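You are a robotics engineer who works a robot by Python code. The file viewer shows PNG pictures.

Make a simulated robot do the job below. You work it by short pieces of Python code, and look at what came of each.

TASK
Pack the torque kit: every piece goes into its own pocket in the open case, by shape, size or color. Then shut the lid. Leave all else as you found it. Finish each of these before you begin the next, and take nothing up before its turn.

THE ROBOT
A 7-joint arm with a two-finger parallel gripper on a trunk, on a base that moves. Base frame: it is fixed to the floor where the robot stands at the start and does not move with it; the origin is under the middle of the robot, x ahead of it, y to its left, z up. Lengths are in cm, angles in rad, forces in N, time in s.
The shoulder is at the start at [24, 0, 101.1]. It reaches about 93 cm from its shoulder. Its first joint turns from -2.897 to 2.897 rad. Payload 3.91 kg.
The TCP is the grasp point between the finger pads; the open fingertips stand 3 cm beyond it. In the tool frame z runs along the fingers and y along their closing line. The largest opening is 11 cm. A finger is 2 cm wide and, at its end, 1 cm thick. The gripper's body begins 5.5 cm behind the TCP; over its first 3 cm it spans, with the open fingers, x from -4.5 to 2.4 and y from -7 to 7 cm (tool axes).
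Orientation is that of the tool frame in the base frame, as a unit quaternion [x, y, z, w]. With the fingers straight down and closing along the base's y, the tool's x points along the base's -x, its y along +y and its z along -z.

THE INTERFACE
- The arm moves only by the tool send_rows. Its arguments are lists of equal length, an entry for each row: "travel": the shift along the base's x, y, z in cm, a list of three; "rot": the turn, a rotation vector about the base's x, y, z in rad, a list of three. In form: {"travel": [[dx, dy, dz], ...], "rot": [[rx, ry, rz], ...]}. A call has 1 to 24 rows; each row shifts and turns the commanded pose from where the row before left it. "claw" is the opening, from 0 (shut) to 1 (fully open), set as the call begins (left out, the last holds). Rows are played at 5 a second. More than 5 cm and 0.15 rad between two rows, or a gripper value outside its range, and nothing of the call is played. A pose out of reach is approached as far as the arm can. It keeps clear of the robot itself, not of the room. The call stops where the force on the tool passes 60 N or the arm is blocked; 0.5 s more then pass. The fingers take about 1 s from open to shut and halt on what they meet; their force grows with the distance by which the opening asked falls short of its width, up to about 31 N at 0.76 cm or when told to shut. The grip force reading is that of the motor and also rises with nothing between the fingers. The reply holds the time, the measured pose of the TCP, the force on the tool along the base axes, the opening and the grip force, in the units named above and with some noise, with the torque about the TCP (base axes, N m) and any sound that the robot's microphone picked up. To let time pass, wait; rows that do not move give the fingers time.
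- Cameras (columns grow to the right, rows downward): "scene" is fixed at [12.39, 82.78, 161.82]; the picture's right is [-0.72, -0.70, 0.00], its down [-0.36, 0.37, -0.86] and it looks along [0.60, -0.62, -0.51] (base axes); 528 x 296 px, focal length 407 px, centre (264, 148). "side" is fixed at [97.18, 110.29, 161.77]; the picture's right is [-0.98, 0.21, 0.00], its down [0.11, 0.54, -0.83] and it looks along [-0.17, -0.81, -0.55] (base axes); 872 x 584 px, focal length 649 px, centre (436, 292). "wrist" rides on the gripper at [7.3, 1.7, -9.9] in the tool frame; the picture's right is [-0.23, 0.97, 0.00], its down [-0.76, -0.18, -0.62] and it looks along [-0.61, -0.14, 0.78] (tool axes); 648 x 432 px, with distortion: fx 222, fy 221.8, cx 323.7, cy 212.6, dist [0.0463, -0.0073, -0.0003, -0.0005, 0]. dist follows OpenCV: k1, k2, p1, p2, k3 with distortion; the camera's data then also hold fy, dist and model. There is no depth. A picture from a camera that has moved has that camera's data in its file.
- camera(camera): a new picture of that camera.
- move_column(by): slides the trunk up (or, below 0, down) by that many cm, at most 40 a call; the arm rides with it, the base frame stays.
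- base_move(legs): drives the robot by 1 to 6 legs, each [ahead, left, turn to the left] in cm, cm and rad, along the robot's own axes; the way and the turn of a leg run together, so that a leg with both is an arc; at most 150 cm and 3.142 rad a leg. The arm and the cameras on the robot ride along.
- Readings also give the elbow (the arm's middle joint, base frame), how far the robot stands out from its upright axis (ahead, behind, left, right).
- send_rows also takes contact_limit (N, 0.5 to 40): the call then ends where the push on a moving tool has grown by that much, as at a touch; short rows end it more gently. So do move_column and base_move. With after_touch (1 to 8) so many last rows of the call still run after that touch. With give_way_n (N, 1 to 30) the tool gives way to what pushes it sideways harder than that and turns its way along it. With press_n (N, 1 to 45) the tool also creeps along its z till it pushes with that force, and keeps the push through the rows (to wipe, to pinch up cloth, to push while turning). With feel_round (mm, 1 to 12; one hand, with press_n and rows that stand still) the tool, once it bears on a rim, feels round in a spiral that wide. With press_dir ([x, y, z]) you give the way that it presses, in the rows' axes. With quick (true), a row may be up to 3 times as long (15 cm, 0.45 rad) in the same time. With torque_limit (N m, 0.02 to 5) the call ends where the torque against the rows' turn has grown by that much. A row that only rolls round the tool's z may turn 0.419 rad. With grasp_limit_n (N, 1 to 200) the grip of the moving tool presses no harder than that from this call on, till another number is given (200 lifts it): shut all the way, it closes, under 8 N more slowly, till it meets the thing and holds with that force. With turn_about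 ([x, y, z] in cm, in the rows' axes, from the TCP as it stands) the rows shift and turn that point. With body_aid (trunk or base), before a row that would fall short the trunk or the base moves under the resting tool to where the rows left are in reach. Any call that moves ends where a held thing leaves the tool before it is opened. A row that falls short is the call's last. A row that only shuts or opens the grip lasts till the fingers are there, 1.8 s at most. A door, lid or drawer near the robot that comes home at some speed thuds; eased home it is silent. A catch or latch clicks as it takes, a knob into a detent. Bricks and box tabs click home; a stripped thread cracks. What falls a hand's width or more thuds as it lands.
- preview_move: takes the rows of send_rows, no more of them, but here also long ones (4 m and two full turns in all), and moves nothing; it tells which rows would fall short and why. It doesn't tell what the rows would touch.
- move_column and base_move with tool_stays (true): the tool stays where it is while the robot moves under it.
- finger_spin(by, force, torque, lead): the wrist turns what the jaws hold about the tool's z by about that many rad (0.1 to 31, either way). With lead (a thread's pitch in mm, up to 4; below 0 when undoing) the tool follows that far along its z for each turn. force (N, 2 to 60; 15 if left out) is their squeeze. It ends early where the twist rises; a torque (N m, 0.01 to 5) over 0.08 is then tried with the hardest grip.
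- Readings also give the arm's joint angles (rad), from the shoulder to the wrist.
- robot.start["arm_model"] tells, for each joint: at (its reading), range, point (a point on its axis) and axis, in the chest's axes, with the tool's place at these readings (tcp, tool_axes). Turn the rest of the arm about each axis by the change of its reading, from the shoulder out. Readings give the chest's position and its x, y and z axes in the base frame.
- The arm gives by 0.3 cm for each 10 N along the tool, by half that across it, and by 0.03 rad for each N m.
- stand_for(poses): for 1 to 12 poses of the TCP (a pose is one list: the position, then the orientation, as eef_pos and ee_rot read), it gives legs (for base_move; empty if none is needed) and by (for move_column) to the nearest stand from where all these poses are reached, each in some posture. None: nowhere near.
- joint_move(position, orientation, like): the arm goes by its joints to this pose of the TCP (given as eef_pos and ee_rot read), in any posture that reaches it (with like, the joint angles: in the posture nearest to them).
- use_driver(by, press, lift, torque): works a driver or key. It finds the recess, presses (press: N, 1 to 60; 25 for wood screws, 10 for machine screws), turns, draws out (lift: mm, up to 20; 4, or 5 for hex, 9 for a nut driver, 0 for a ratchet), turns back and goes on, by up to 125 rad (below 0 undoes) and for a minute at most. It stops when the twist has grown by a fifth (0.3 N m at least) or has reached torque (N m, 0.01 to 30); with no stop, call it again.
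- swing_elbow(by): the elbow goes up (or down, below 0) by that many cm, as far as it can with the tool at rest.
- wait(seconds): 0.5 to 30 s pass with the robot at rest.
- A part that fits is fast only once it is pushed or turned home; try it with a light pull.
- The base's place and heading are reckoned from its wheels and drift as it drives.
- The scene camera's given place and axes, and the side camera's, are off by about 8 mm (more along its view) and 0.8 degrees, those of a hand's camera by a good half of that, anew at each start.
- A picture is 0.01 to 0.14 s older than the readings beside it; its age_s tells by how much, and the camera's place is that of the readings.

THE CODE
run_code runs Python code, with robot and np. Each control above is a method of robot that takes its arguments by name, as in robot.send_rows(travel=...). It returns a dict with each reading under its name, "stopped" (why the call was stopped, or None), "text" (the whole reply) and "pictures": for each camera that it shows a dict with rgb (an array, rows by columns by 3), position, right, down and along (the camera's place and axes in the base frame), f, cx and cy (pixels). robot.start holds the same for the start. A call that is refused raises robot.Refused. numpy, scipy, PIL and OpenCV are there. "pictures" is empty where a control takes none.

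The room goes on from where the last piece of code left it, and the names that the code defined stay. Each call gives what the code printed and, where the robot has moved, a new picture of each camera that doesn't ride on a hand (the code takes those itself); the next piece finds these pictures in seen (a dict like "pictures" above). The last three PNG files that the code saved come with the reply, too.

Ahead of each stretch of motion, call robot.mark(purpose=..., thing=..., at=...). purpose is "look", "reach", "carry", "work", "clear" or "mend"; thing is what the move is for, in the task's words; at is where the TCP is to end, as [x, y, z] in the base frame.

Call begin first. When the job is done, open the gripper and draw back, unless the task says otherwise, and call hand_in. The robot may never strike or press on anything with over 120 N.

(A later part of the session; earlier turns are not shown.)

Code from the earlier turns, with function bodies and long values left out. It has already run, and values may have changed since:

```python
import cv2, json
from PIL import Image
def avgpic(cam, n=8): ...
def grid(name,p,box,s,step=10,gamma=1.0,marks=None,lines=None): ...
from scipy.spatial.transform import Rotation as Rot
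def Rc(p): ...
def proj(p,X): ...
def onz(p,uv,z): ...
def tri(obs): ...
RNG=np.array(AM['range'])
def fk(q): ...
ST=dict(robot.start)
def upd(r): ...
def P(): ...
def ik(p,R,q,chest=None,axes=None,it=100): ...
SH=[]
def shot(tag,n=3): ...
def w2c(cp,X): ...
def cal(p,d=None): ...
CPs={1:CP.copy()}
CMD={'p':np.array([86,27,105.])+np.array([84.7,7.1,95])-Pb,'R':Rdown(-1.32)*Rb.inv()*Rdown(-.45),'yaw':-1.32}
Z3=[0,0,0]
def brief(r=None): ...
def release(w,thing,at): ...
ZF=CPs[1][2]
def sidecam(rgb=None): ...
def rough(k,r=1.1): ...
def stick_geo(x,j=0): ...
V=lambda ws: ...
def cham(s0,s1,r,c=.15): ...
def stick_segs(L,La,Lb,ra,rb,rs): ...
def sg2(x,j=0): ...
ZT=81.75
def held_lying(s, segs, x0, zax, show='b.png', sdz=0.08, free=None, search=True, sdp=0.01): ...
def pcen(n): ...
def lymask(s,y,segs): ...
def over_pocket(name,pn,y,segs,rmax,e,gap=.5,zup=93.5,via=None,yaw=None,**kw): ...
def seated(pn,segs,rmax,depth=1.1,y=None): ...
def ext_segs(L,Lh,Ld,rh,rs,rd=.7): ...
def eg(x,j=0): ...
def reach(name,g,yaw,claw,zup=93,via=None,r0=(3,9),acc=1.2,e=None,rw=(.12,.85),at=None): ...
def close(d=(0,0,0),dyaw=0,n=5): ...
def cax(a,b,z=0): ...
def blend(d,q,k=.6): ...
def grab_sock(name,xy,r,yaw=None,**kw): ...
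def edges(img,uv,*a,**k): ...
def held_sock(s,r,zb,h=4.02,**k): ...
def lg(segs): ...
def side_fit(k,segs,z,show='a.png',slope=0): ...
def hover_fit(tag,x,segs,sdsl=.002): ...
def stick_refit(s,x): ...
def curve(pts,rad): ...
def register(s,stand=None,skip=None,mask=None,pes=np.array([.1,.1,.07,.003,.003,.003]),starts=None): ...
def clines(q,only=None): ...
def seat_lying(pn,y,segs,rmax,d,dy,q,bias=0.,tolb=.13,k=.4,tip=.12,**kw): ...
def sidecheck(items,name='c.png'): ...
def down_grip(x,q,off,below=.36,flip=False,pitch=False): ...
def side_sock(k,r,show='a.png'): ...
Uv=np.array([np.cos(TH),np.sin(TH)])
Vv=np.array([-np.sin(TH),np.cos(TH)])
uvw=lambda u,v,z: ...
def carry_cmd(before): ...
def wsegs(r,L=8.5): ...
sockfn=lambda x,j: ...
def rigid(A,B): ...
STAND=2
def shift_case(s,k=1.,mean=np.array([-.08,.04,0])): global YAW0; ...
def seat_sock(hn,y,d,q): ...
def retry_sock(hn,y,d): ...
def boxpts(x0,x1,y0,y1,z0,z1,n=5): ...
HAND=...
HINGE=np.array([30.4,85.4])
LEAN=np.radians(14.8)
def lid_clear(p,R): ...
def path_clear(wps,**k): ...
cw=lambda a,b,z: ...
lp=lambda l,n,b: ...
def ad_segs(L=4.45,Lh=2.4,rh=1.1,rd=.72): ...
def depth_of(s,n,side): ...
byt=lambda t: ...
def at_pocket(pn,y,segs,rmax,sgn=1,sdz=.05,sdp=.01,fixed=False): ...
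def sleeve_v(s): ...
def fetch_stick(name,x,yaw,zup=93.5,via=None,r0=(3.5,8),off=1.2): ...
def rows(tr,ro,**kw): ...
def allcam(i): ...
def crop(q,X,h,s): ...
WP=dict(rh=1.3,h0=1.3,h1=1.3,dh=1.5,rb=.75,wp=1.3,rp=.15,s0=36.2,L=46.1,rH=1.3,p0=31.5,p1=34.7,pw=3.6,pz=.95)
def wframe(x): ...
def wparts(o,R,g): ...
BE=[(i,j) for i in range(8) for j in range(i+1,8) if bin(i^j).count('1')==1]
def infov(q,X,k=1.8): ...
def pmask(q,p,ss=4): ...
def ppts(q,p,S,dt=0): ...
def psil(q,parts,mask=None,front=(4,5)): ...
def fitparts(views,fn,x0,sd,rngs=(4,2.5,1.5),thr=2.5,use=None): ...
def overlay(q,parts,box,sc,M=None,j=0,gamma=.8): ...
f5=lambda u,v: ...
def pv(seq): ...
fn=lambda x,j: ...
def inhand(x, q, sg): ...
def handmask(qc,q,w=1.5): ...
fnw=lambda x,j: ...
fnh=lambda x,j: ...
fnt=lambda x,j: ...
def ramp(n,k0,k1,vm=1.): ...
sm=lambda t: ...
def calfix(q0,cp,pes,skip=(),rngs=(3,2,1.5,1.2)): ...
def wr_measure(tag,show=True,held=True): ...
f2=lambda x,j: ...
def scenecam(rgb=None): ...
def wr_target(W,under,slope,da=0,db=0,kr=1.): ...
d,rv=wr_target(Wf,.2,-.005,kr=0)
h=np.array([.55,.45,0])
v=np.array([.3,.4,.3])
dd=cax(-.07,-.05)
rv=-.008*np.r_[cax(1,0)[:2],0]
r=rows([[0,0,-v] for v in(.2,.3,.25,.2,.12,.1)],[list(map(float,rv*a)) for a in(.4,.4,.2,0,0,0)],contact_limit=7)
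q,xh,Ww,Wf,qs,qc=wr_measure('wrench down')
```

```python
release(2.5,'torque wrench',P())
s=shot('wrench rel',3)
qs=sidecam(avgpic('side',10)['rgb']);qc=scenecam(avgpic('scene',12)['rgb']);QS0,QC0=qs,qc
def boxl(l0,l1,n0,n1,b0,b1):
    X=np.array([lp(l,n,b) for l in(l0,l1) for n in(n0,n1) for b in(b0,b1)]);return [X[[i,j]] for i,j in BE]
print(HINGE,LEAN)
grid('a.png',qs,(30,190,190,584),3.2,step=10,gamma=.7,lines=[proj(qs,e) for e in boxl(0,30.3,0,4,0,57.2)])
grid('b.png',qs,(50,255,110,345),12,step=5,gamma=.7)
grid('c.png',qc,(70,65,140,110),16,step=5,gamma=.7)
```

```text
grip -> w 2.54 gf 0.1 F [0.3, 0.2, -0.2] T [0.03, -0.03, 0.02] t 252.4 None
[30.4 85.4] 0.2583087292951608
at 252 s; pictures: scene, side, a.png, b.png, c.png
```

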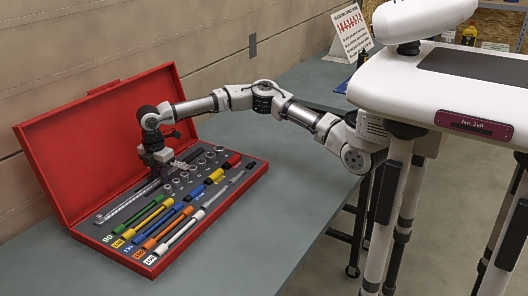

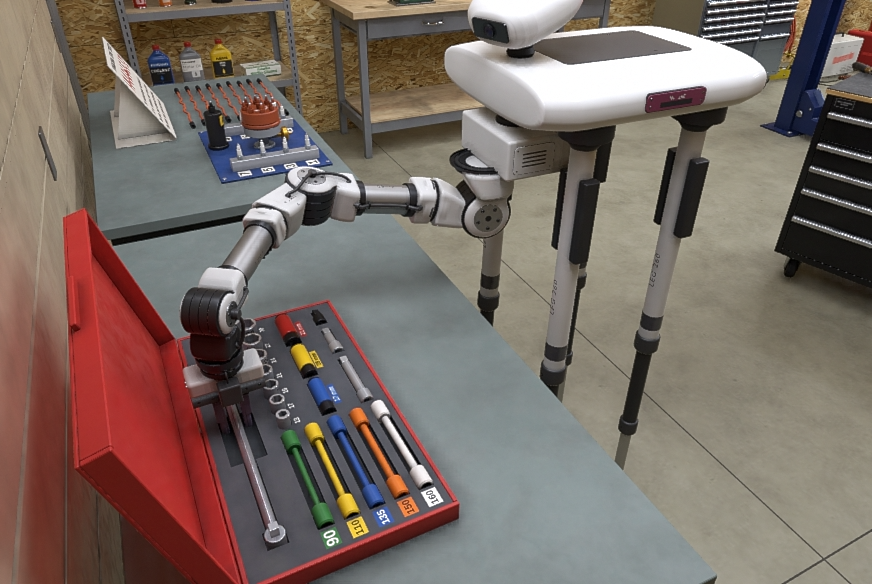

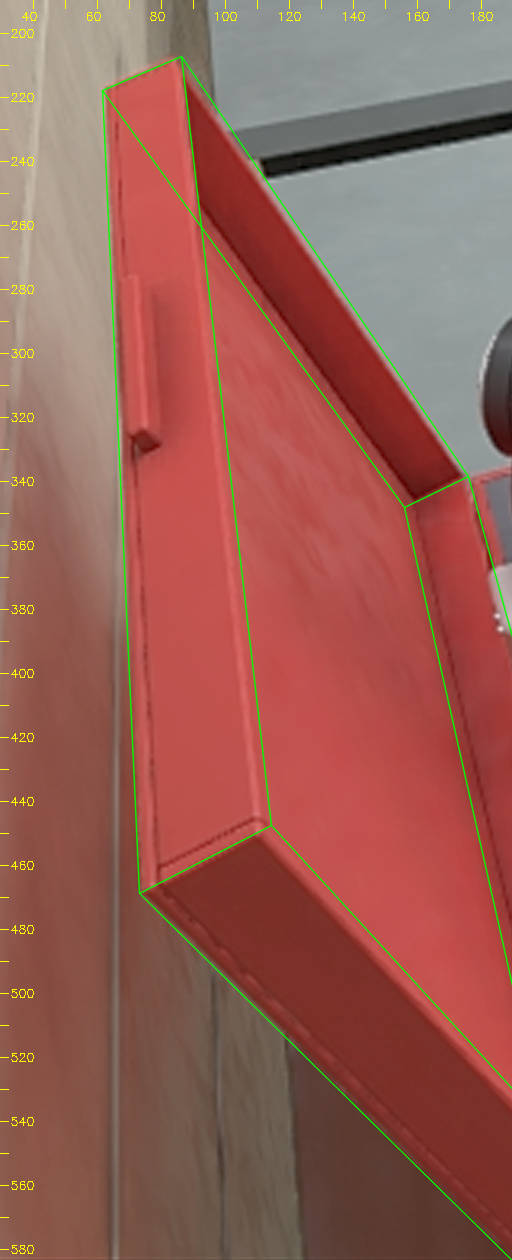

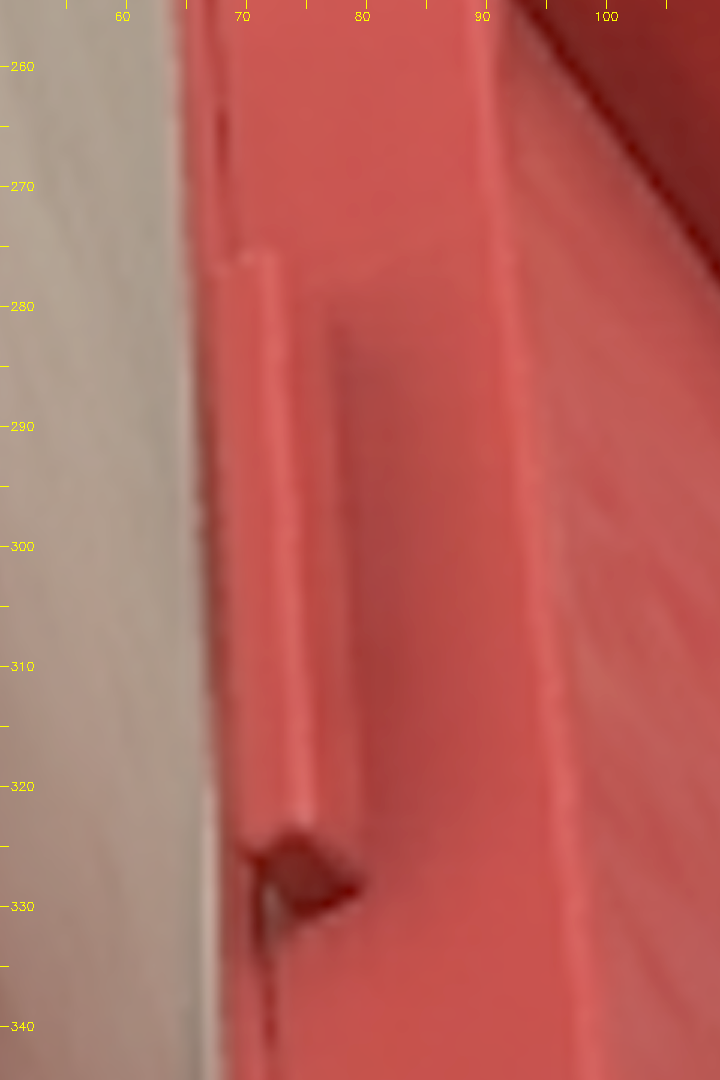

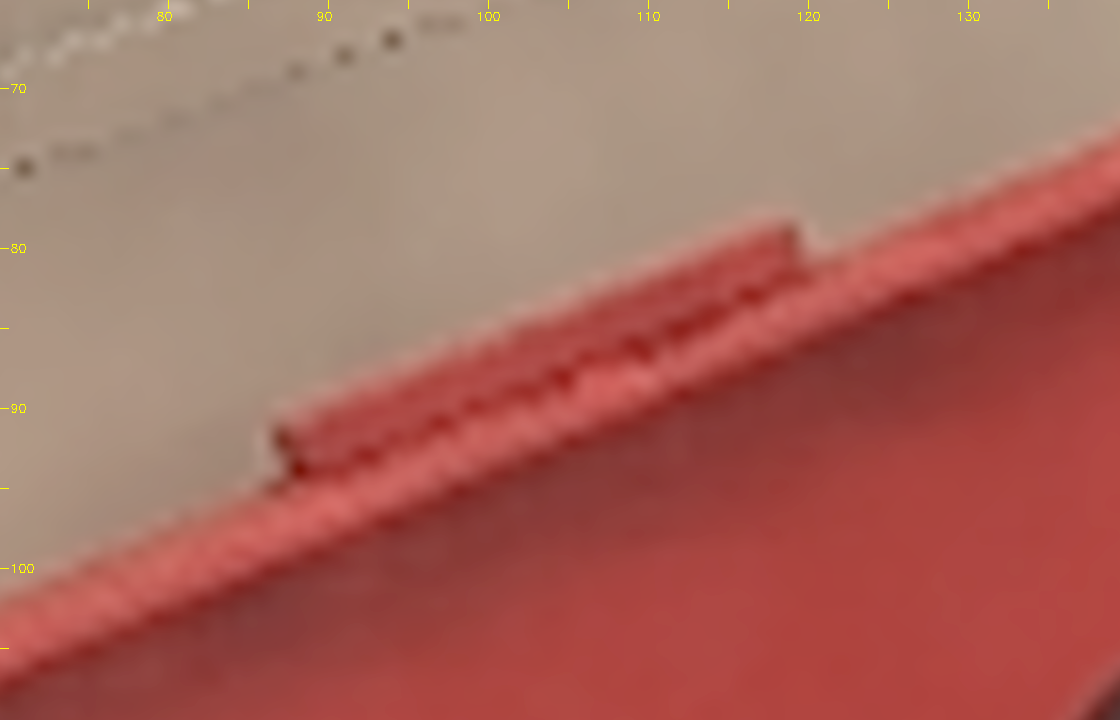

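```python
def tolid(X,H=None,ln=None):
    H=HINGE if H is None else H;ln=LEAN if ln is None else ln
    ab=w2c(CPs[STAND],X);da=ab[...,0]-H[0];dz=X[...,2]-H[1];return np.stack([da*np.sin(ln)+dz*np.cos(ln),da*np.cos(ln)-dz*np.sin(ln),ab[...,1]],-1)
for nm,a,b in [('near top front',(75.2,323.3),(88,90.8)),('far top front',(72.5,275.5),(119.2,78.7)),('near base',(80,328.3),(88.7,94.3))]:
    X,e=tri([(qs,np.array(a)),(qc,np.array(b))]);print(nm,tolid(X).round(2),e)
grid('a.png',qc,(0,50,210,250),6,step=10,gamma=.7,lines=[proj(qc,e) for e in boxl(0,30.3,0,4,0,57.2)])
grid('b.png',qs,(0,0,260,300),4.3,step=10,gamma=.7)
```

```text
near top front [31.48  2.33 34.41] [array([-0.2, -0.7]), array([-0.1,  0.3])]
far top front [31.43  2.26 22.71] [array([0.1, 0.3]), array([ 0. , -0.1])]
near base [30.59  2.24 34.62] [array([0.1, 0.2]), array([ 0. , -0.1])]
at 252 s; pictures: a.png, b.png
```

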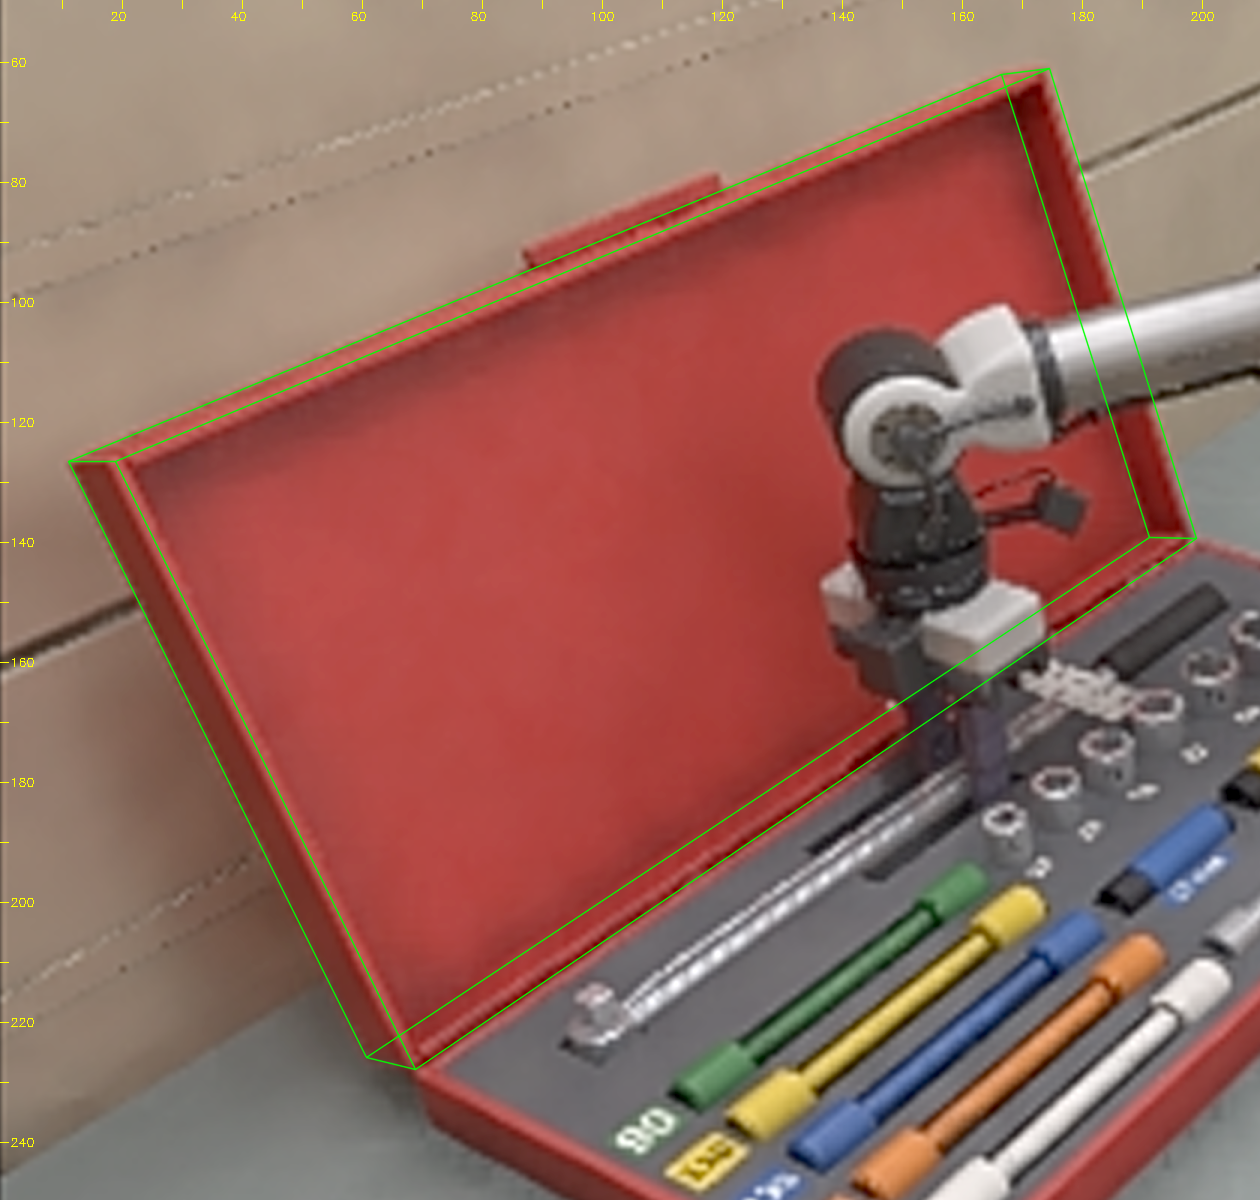

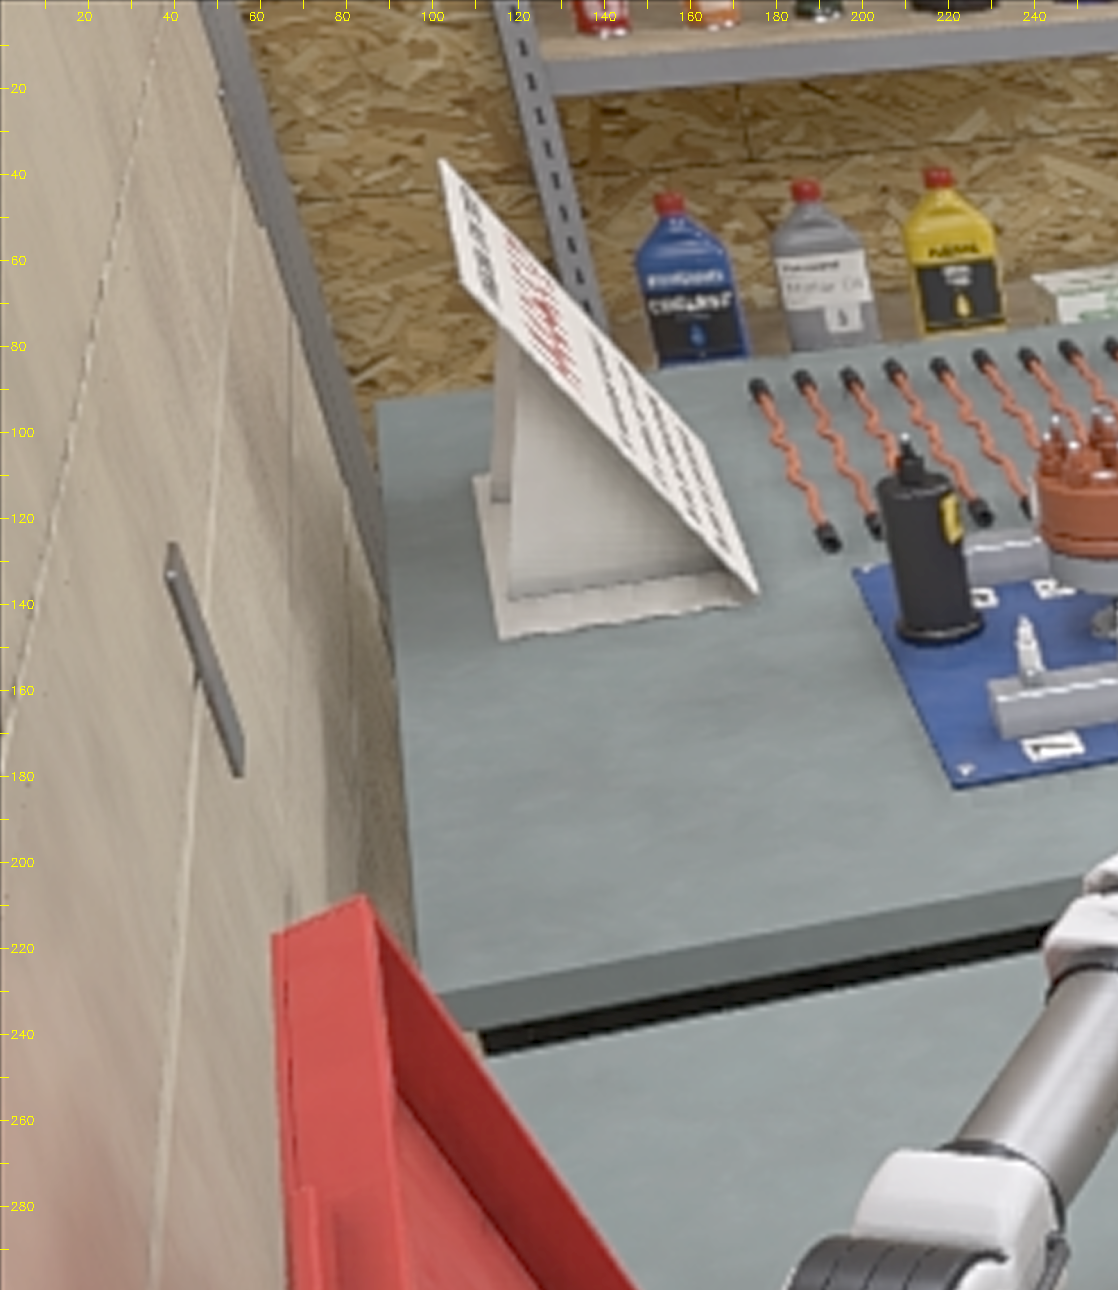

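```python
grid('c.png',qc,(235,20,275,70),12,step=5,gamma=.8)
def lidparts(x,ang=None):
    ha,hz,ln,L,D,b0,b1,tl,n0,n1,tb0,tb1=x[:12];ln=ln if ang is None else ang
    f=lambda l,n,b:cw(ha+l*np.sin(ln)+n*np.cos(ln),b,hz+l*np.cos(ln)-n*np.sin(ln))
    bx=lambda l0,l1,n0,n1,b0,b1:np.array([f(l,n,b) for l in(l0,l1) for n in(n0,n1) for b in(b0,b1)])
    return [('b',bx(0,L,0,D,b0,b1)),('b',bx(L,L+tl,n0,n1,tb0,tb1))]
qH_=cal(s);
ms=handmask(qs,qH_,2.5);ms[330:,170:]=1;ms[240:,190:]=1
mc=handmask(qc,qH_,2.5);mc[100:135,165:200]=1;cv2.fillPoly(mc,[np.array([(66,222),(200,134),(260,200),(100,280)],np.int32)],1)
x0=np.array([30.4,85.4,LEAN,30.3,3.8,0.1,57.1,1.2,2.25,3.05,22.6,34.6]);sd=np.array([.1,.1,.02,.2,.3,.2,.2,.2,.1,.1,.3,.3])
XL,s_,M,r=fitparts([(qs,ms,1),(qc,mc,1)],lambda x,j:lidparts(x),x0,sd,rngs=(3,2,1.5));print(XL.round(3),s_.round(3),r)
Image.fromarray(overlay(qs,lidparts(XL),(40,195,200,500),4,M,0)).save('a.png');Image.fromarray(overlay(qc,lidparts(XL),(0,50,210,240),6,M,1)).save('b.png')
for uv in[(112,244.5),]:print('bench back corner',w2c(CPs[2],onz(qs,np.array(uv),ZT)))
for uv in[(2,243.5),(48,215),(215,120)]:print('bench back edge',w2c(CPs[2],onz(qc,np.array(uv,float),ZT)))
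```

```text
[30.644 85.417  0.262 30.291  3.51   0.129 57.283  1.039  2.316  2.948 22.451 34.349] [0.017 0.047 0.001 0.048 0.014 0.031 0.012 0.023 0.092 0.092 0.109 0.098] 0.4736092865864705
bench back corner [ 38.92653184 -51.72432332]
bench back edge [45.05952054 68.37153351]
bench back edge [44.95516808 54.42397975]
bench back edge [ 39.2835163 -21.9652516]
at 252 s; pictures: c.png, a.png, b.png
```

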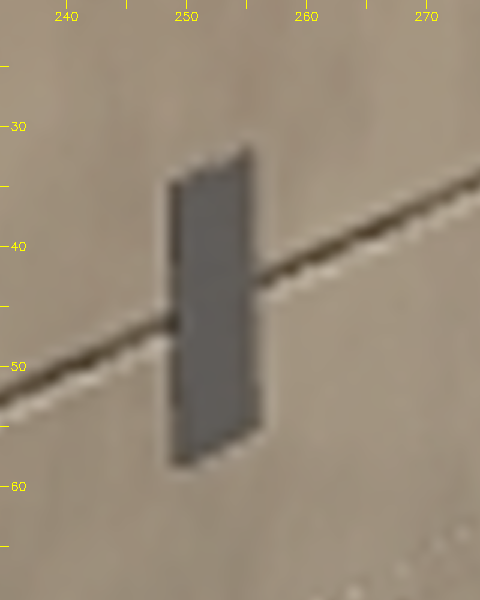

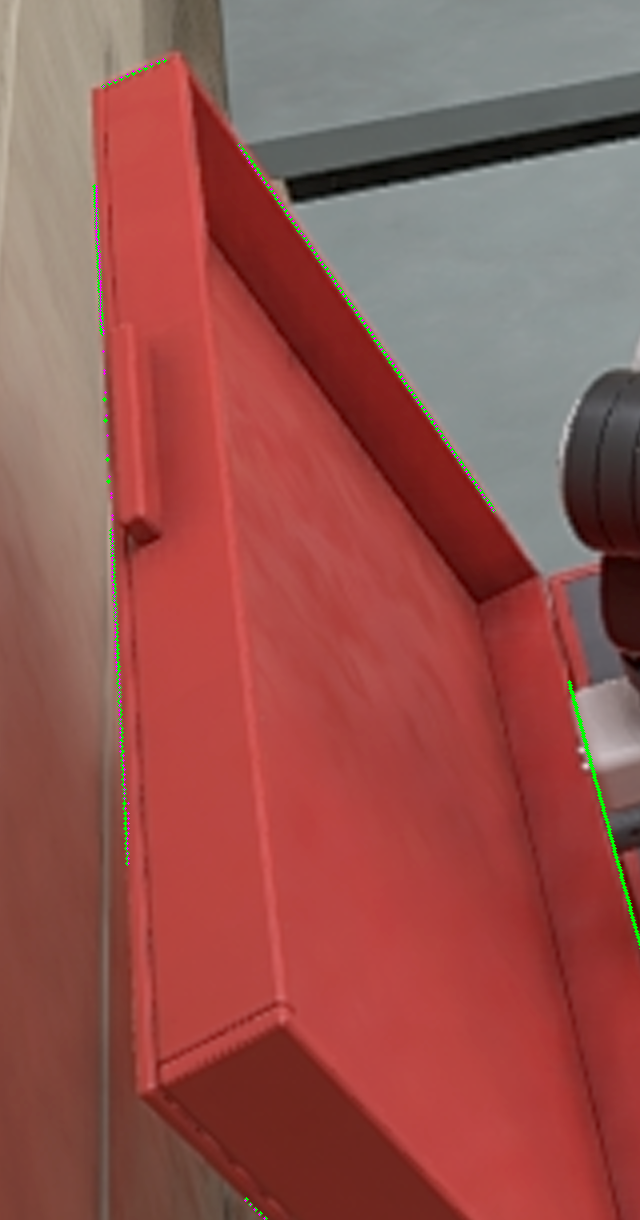

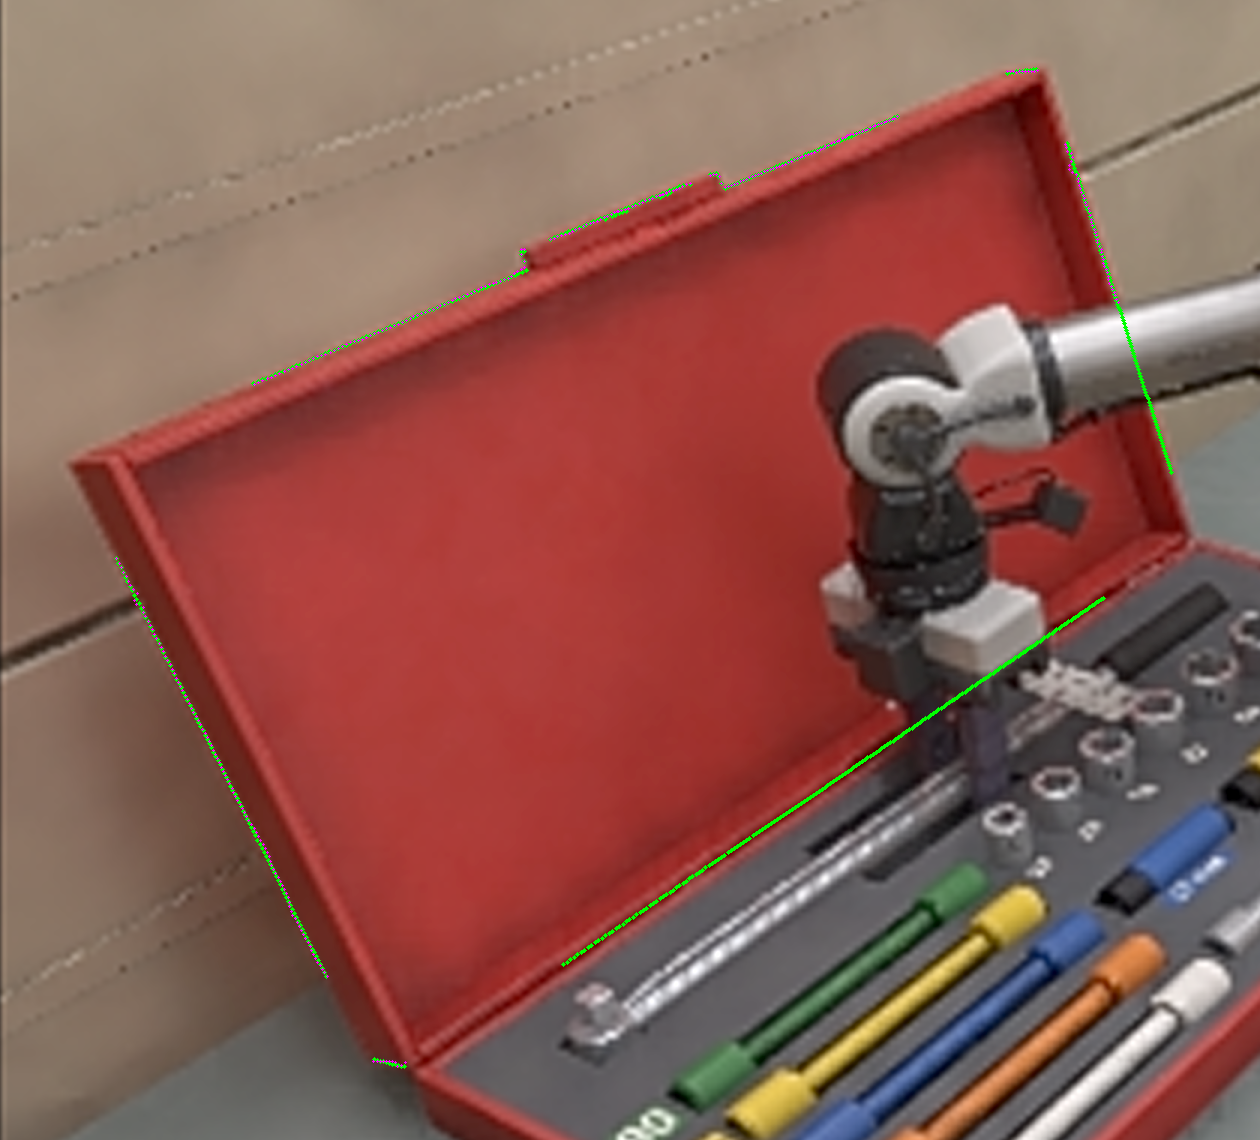

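```python
for a,b in[((39.5,132.5),(248.8,34.5)),((55.5,180),(249,58.5)),((40,125.5),(255.5,32))]:
    X,e=tri([(qs,np.array(a)),(qc,np.array(b,float))]);print(w2c(CPs[2],X).round(1),X[2].round(1),'u',(X[:2]@Uv[:2]).round(1),e)
for nm,X in[('tab',lp(31.4,2.7,28.5)),('closed tab',cw(-1,28.5,88)),('hinge',cw(30.4,28.5,85.4))]:print(nm,X.round(1),'u,v',(X[:2]@Uv[:2]).round(1),(X[:2]@Vv[:2]).round(1))
Xt=lp(31,2.5,28.5)
for i in range(len(SH)):
    q_=allcam(i);c=(Xt-q_['position'])@Rc(q_).T
    if c[2]>0 and np.hypot(*c[:2])<1.9*c[2]:
        u=proj(q_,Xt)
        if 0<u[0]<648 and 0<u[1]<432:print(i,SH[i]['tag'],u.round())
print(HAND.min(0),HAND.max(0),len(HAND));print(ST['arm_model']['range'])
grid('a.png',qs,(160,330,480,584),4,step=0,gamma=.8)
```

```text
[ 47.1 -62.9] 108.1 u 140.9 [array([-0., -0.]), array([-0.,  0.])]
[ 47.2 -62.8] 96.2 u 141.0 [array([0., 0.]), array([ 0., -0.])]
[ 47.1 -69.2] 107.8 u 141.1 [array([-0. , -0.1]), array([-0. ,  0.1])]
tab [127.5  34.6 115.1] u,v 132.0 5.9
closed tab [86.8 24.2 88. ] u,v 90.0 4.6
hinge [117.2  31.9  85.4] u,v 121.4 5.6
[ -7.04519565  -7.15878011 -25.        ] [10.8         7.16119434  3.        ] 775
[[-2.86234, 2.86234], [-1.15192, 2.16421], [-2.56563, 2.56563], [0.03491, 2.56563], [-2.86234, 2.86234], [-2.00713, 2.00713], [-3.00197, 3.00197]]
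at 252 s; pictures: a.png
```

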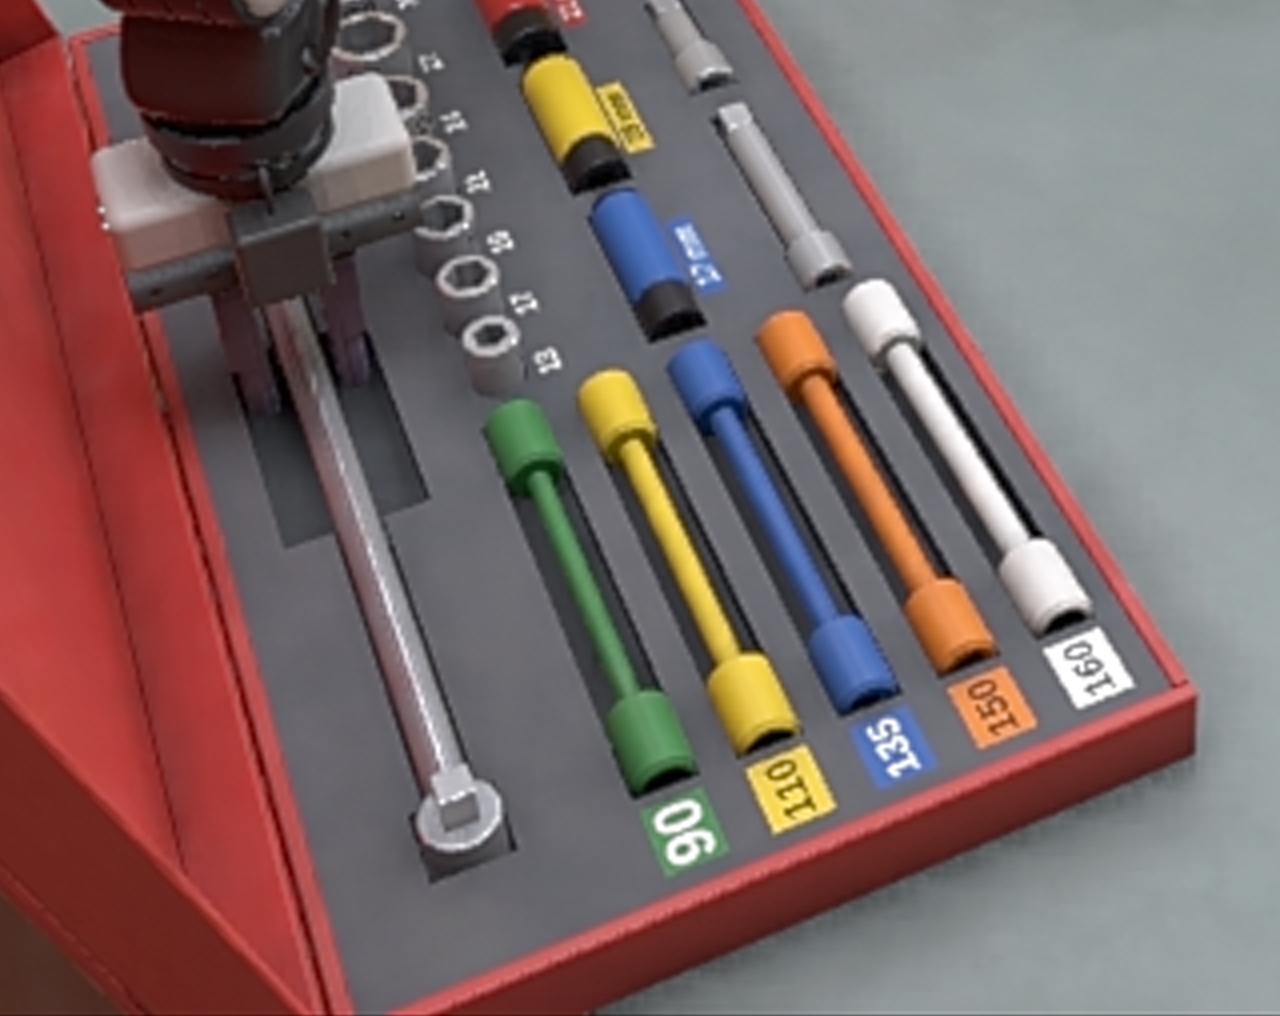

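```python
rad=np.radians
LG=dict(ha=30.45,hz=85.42,L=30.3,D=3.65,tl=1.15,n0=2.4,n1=3.1);BT=25.0;TIP=3.1
def laz(l,n,th):return np.array([LG['ha']-l*np.cos(th)+n*np.sin(th),LG['hz']+l*np.sin(th)+n*np.cos(th)])
def tf(psi):return np.array([-np.cos(psi),np.sin(psi)]),np.array([np.sin(psi),np.cos(psi)])
def Rpsi(psi,sx=-1):
    ea=np.r_[cax(1,0)[:2],0];eb=np.r_[cax(0,1)[:2],0];t,f=tf(psi);z=-(t[0]*ea+[0,0,t[1]]);x=sx*eb;return Rot.from_matrix(np.c_[x,np.cross(z,x),z])
def pose_far(th,psi,w,depth,gap=0,b=None):
    t,f=tf(psi);C=laz(LG['L']+LG['tl'],LG['n1'],th);p=C+(TIP-depth)*t+(gap-w/2)*f;return cw(p[0],BT if b is None else b,p[1]),Rpsi(psi)
def pose_near(th,psi,w,clear=.25,b=None):
    t,f=tf(psi);B=laz(LG['L']+LG['tl'],LG['n0'],th);depth=(LG['tl']-clear)/np.cos(psi-th);p=B+(TIP-depth)*t+w/2*f;return cw(p[0],BT if b is None else b,p[1]),Rpsi(psi)
print((Rpsi(np.pi/2)*CMD['R'].inv()).as_rotvec())
def interp(A,B,n):
    dr=(B[1]*A[1].inv()).as_rotvec();return [(A[0]+(B[0]-A[0])*k/n,Rot.from_rotvec(dr*k/n)*A[1]) for k in range(1,n+1)]
start=(CMD['p']+[0,0,15],CMD['R']);pre=pose_far(rad(105),rad(65),6.5,-3.5,1.)
seq=interp(start,pre,8)+[pose_far(rad(105),rad(65),6.5,1.3,.3)]+[pose_far(rad(a),rad(b),6.5,1.) for a,b in((100,71),(94,79),(88,87))]+[pose_near(rad(a),rad(b),2.4) for a,b in((80,81),(70,72),(60,63),(50,59),(40,56),(30,53),(20,50),(10,48),(0,45),(-3,45))]
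qq=np.array(ST['joint angles']);ch=np.array(ST['chest position'])+[0,0,15]
for p,R in seq:
    qq,e,el=ik(p,R,qq,chest=ch);print(w2c(CPs[2],p).round(1),p[2].round(1),qq.round(2),'%.3f'%e,el.round(0))
ps=[list(map(float,np.r_[p,R.as_quat()])) for p,R in [seq[i] for i in(7,8,11,12,14,16,18,20,21)]]
print(robot.stand_for(poses=ps)['text'])
```

```text
[ 0.02520273  0.00646501 -0.0016904 ]
[26.5 26.7] 104.3 [ 0.16  1.84 -1.73  1.2  -1.32  1.51  2.52] 0.000 [ 97.  -3. 125.]
[28.  26.5] 106.5 [ 0.16  1.87 -1.72  1.16 -1.34  1.5   2.5 ] 0.000 [ 96.  -3. 126.]
[29.4 26.2] 108.8 [ 0.15  1.89 -1.72  1.13 -1.36  1.49  2.48] 0.000 [ 96.  -3. 127.]
[30.9 26. ] 111.0 [ 0.14  1.92 -1.71  1.09 -1.38  1.48  2.45] 0.000 [ 96.  -2. 128.]
[32.4 25.7] 113.3 [ 0.13  1.94 -1.7   1.04 -1.4   1.47  2.42] 0.000 [ 95.  -2. 129.]
[33.8 25.5] 115.5 [ 0.11  1.96 -1.7   0.99 -1.42  1.46  2.39] 0.000 [ 95.  -1. 130.]
[35.3 25.2] 117.8 [ 0.09  1.98 -1.7   0.93 -1.44  1.44  2.35] 0.000 [ 94.  -1. 130.]
[36.8 25. ] 120.0 [ 0.07  1.99 -1.7   0.86 -1.46  1.43  2.31] 0.000 [ 94.   0. 131.]
[38.1 25. ] 115.4 [ 0.06  1.93 -1.73  0.86 -1.49  1.36  2.32] 0.000 [ 95.   0. 129.]
[35.2 25. ] 116.8 [ 0.08  1.96 -1.7   0.89 -1.42  1.48  2.32] 0.000 [ 95.  -0. 130.]
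[32.1 25. ] 118.0 [ 0.07  1.97 -1.67  0.86 -1.33  1.62  2.31] 0.000 [ 94.   0. 130.]
[29.1 25. ] 118.9 [ 0.06  1.98 -1.65  0.84 -1.25  1.75  2.31] 0.000 [ 94.   0. 130.]
[28.2 25. ] 119.2 [ 0.16  2.02 -1.63  1.04 -1.27  1.64  2.41] 0.000 [ 94.  -3. 132.]
[22.4 25. ] 118.3 [ 0.36  2.1  -1.57  1.49 -1.32  1.47  2.67] 0.000 [ 93.  -9. 135.]
[16.9 25. ] 116.4 [ 0.49  2.16 -1.52  1.84 -1.45  1.34  2.92] 0.000 [ 91. -13. 137.]
[12. 25.] 113.5 [ 0.54  2.16 -1.49  2.06 -1.56  1.32  3.  ] 0.110 [ 91. -14. 137.]
[ 7.7 25. ] 109.9 [ 0.36  1.39 -1.16  2.24 -2.12  2.01  3.  ] 0.104 [ 98. -10. 111.]
[ 4.1 25. ] 105.6 [ 0.35  1.26 -1.25  2.39 -2.29  2.01  3.  ] 0.193 [ 97. -10. 107.]
[ 1.3 25. ] 100.8 [ 0.36  1.1  -1.39  2.49 -2.56  2.01  3.  ] 0.212 [ 94.  -9. 101.]
[-0.5 25. ] 95.5 [ 0.43  0.94 -1.59  2.52 -2.84  2.01  3.  ] 0.142 [ 91. -11.  95.]
[-1.4 25. ] 90.0 [ 0.53  0.94 -1.86  2.5  -2.86  2.01  3.  ] 0.172 [ 90. -14.  94.]
[-1.5 25. ] 88.3 [ 0.55  0.94 -1.91  2.48 -2.86  2.    3.  ] 0.172 [ 90. -14.  94.]
legs: [[7.5, -15.0, 0.0], [0.0, 0.0, 0.262]]
by: 10.0
at 252 s; pictures: scene, side
```

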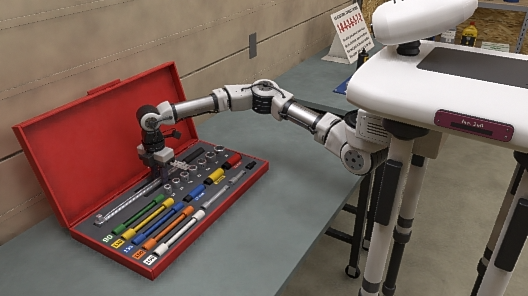

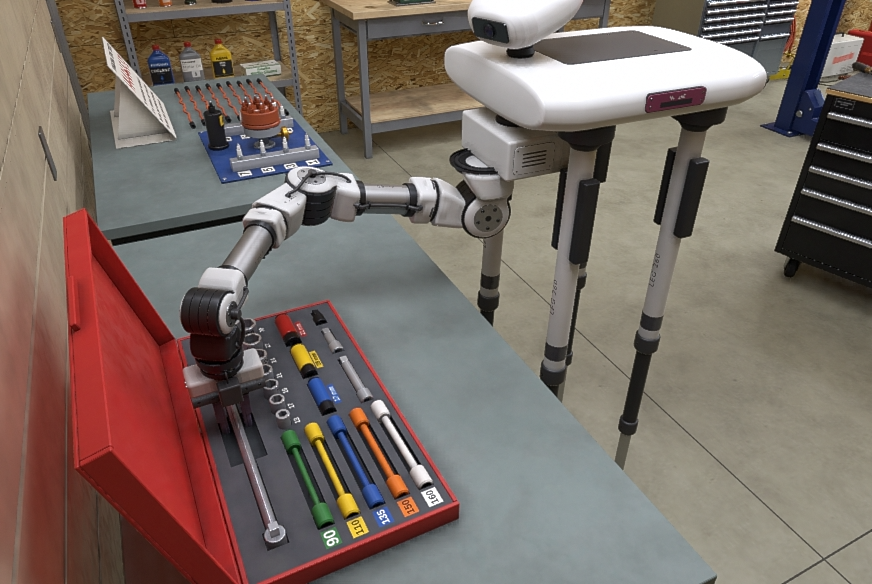

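```python
SX=1
def Rpsi(psi,sx=None):
    sx=SX if sx is None else sx
    ea=np.r_[cax(1,0)[:2],0];eb=np.r_[cax(0,1)[:2],0];t,f=tf(psi);z=-(t[0]*ea+[0,0,t[1]]);x=sx*eb;return Rot.from_matrix(np.c_[x,np.cross(z,x),z])
def manifold(p,R,q,ch,axes=None,steps=45,h=.07):
    A=np.array(ST['chest axes'] if axes is None else axes).T;pc=A.T@(p-ch);Rc_=A.T@R.as_matrix()
    def solve(q):
        for _ in range(40):
            t,Rr,pts,axs=fk(q);e=np.r_[(pc-t)/30,Rot.from_matrix(Rc_@Rr.T).as_rotvec()];J=np.r_[np.cross(axs,t-pts).T/30,axs.T]
            if np.abs(e).max()<1e-4:break
            dq=J.T@np.linalg.solve(J@J.T+1e-4*np.eye(6),e);q=q+dq*min(1,.25/np.abs(dq).max())
        return q,J,A@pts[3]+ch,np.abs(e).max()
    q0,J,el,e=solve(np.array(q,float));out=[(q0,el,e)]
    for sg in(1,-1):
        q=q0.copy();n0=np.linalg.svd(J)[2][-1]*sg;o=[]
        for k in range(steps):
            q,Jk,el,e=solve(q+h*n0*1.5);n=np.linalg.svd(Jk)[2][-1];n0=n*np.sign(n@n0);o.append((q,el,e))
        out=out+o if sg>0 else o[::-1]+out
    return out
marg=lambda q:np.minimum(q-RNG[:,0],RNG[:,1]-q).min()
for dz in(15,8):
  for pe_ in(35,45,55,62):
    p,R=pose_near(0,rad(pe_),5);ch=np.array(ST['chest position'])+[0,0,dz]
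    m=manifold(p,R,[.5,1.5,-1.3,2.2,-1.8,1.7,.3],ch);m=[x for x in m if x[2]<1e-3];ok=[x for x in m if marg(x[0])>.05];b=max(m,key=lambda x:marg(x[0]))
    print(dz,pe_,len(ok),'best',b[0].round(2),b[1].round(0),'%.2f'%marg(b[0]),'elbow z range',[x[1].round(0).tolist() for x in(ok[:1]+ok[-1:])])
```

```text
15 35 12 best [ 0.19  1.59 -2.09  2.5  -2.69  1.93  0.73] [ 98.  -4. 115.] 0.06 elbow z range [[98.0, -6.0, 113.0], [90.0, 8.0, 132.0]]
15 45 15 best [ 0.02  2.05 -2.23  2.49 -2.33  1.43  1.02] [ 94.   1. 131.] 0.08 elbow z range [[96.0, -12.0, 105.0], [93.0, 2.0, 133.0]]
15 55 16 best [ 0.19  1.99 -2.09  2.44 -2.21  1.31  0.79] [ 95.  -4. 129.] 0.13 elbow z range [[94.0, -2.0, 133.0], [94.0, -13.0, 101.0]]
15 62 17 best [ 0.25  1.96 -2.04  2.39 -2.1   1.22  0.65] [ 96.  -6. 129.] 0.18 elbow z range [[94.0, -4.0, 132.0], [93.0, -14.0, 98.0]]
8 35 0 best [ 0.03  2.15 -2.09  2.58 -2.26  1.6   1.04] [ 92.   0. 128.] -0.01 elbow z range []
8 45 0 best [ 0.22  2.09 -1.93  2.54 -2.16  1.48  0.83] [ 94.  -5. 126.] 0.03 elbow z range []
8 55 11 best [ 0.33  2.05 -1.84  2.48 -2.02  1.36  0.64] [ 94.  -8. 125.] 0.09 elbow z range [[94.0, -8.0, 125.0], [97.0, -12.0, 102.0]]
8 62 12 best [ 0.38  2.01 -1.8   2.42 -1.9   1.3   0.51] [ 95. -10. 124.] 0.15 elbow z range [[94.0, -9.0, 126.0], [97.0, -12.0, 101.0]]
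at 252 s; pictures: none, as the robot has not moved
```

```python
robot.mark(purpose='clear',thing='torque wrench',at=[float(v) for v in P()+[0,0,15]])
cz=ST['chest position'][2];r=upd(robot.move_column(by=15.));brief(r);print(r['text'])
CMD['p']=CMD['p']+[0,0,ST['chest position'][2]-cz];print(CMD['p'],P())
s=shot('packed',4);q=cal(s);grid('a.png',q,(0,0,648,330),2.2,step=0,gamma=.75)
qs=sidecam(avgpic('side',8)['rgb']);qc=scenecam(avgpic('scene',8)['rgb']);grid('b.png',qs,(170,290,470,584),4.4,step=0,gamma=.8)
fnw=lambda x,j:wparts(*wframe(np.r_[cw(24.98+x[0],51.23+x[1],ZF+1.42+x[2]),CPs[2][3]-np.pi/2+x[3],x[4],x[5]]),WP)
x,s_,M,r=fitparts([(qs,handmask(qs,q,2.5),1),(qc,handmask(qc,q,2.5),.8)],fnw,[0,0,-1.5,0,0,0],[.1,.1,.3,.005,.02,.05],rngs=(3,2,1.5),use=(1,5));print(x.round(3),s_.round(3))
```

```text
t 254.7 p [112.45  29.07 102.21] w 2.54 F [-0.5, 0.0, -0.4] T [0.01, 0.02, 0.01] elbow [96.84, -3.08, 124.42] q [ 0.16  1.81 -1.74  1.21 -1.3   1.53  2.54] cz 116.24 
time: 254.7
eef_pos: [112.45, 29.07, 102.21]
ee_rot: [0.789, -0.614, 0.008, 0.012]
force: [-0.5, 0.0, -0.4]
ft_torque: [0.01, 0.02, 0.01]
gripper_width: 2.54
gripper_force: 0.1
joint angles: [0.164, 1.806, -1.737, 1.211, -1.3, 1.529, 2.538]
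elbow: [96.84, -3.08, 124.42]
trunk travel left (down, up): [-67.8, 0.5]
robot x, y, heading: [38.66, -11.88, 0.193]
stands out: [86.7, 34.0, 34.0, 34.0]
chest position: [51.99, -9.6, 116.24]
chest axes: [[0.9805, 0.1965, -0.0001], [-0.1965, 0.9805, 0.0], [0.0001, 0.0, 1.0]]
[112.37954752  29.13367364 101.87909662] [112.45  29.07 102.21]
[ 0.032  0.008 -1.604 -0.     0.003  0.013] [0.026 0.037 0.067 0.001 0.002 0.005]
at 255 s; pictures: scene, side, a.png, b.png
```

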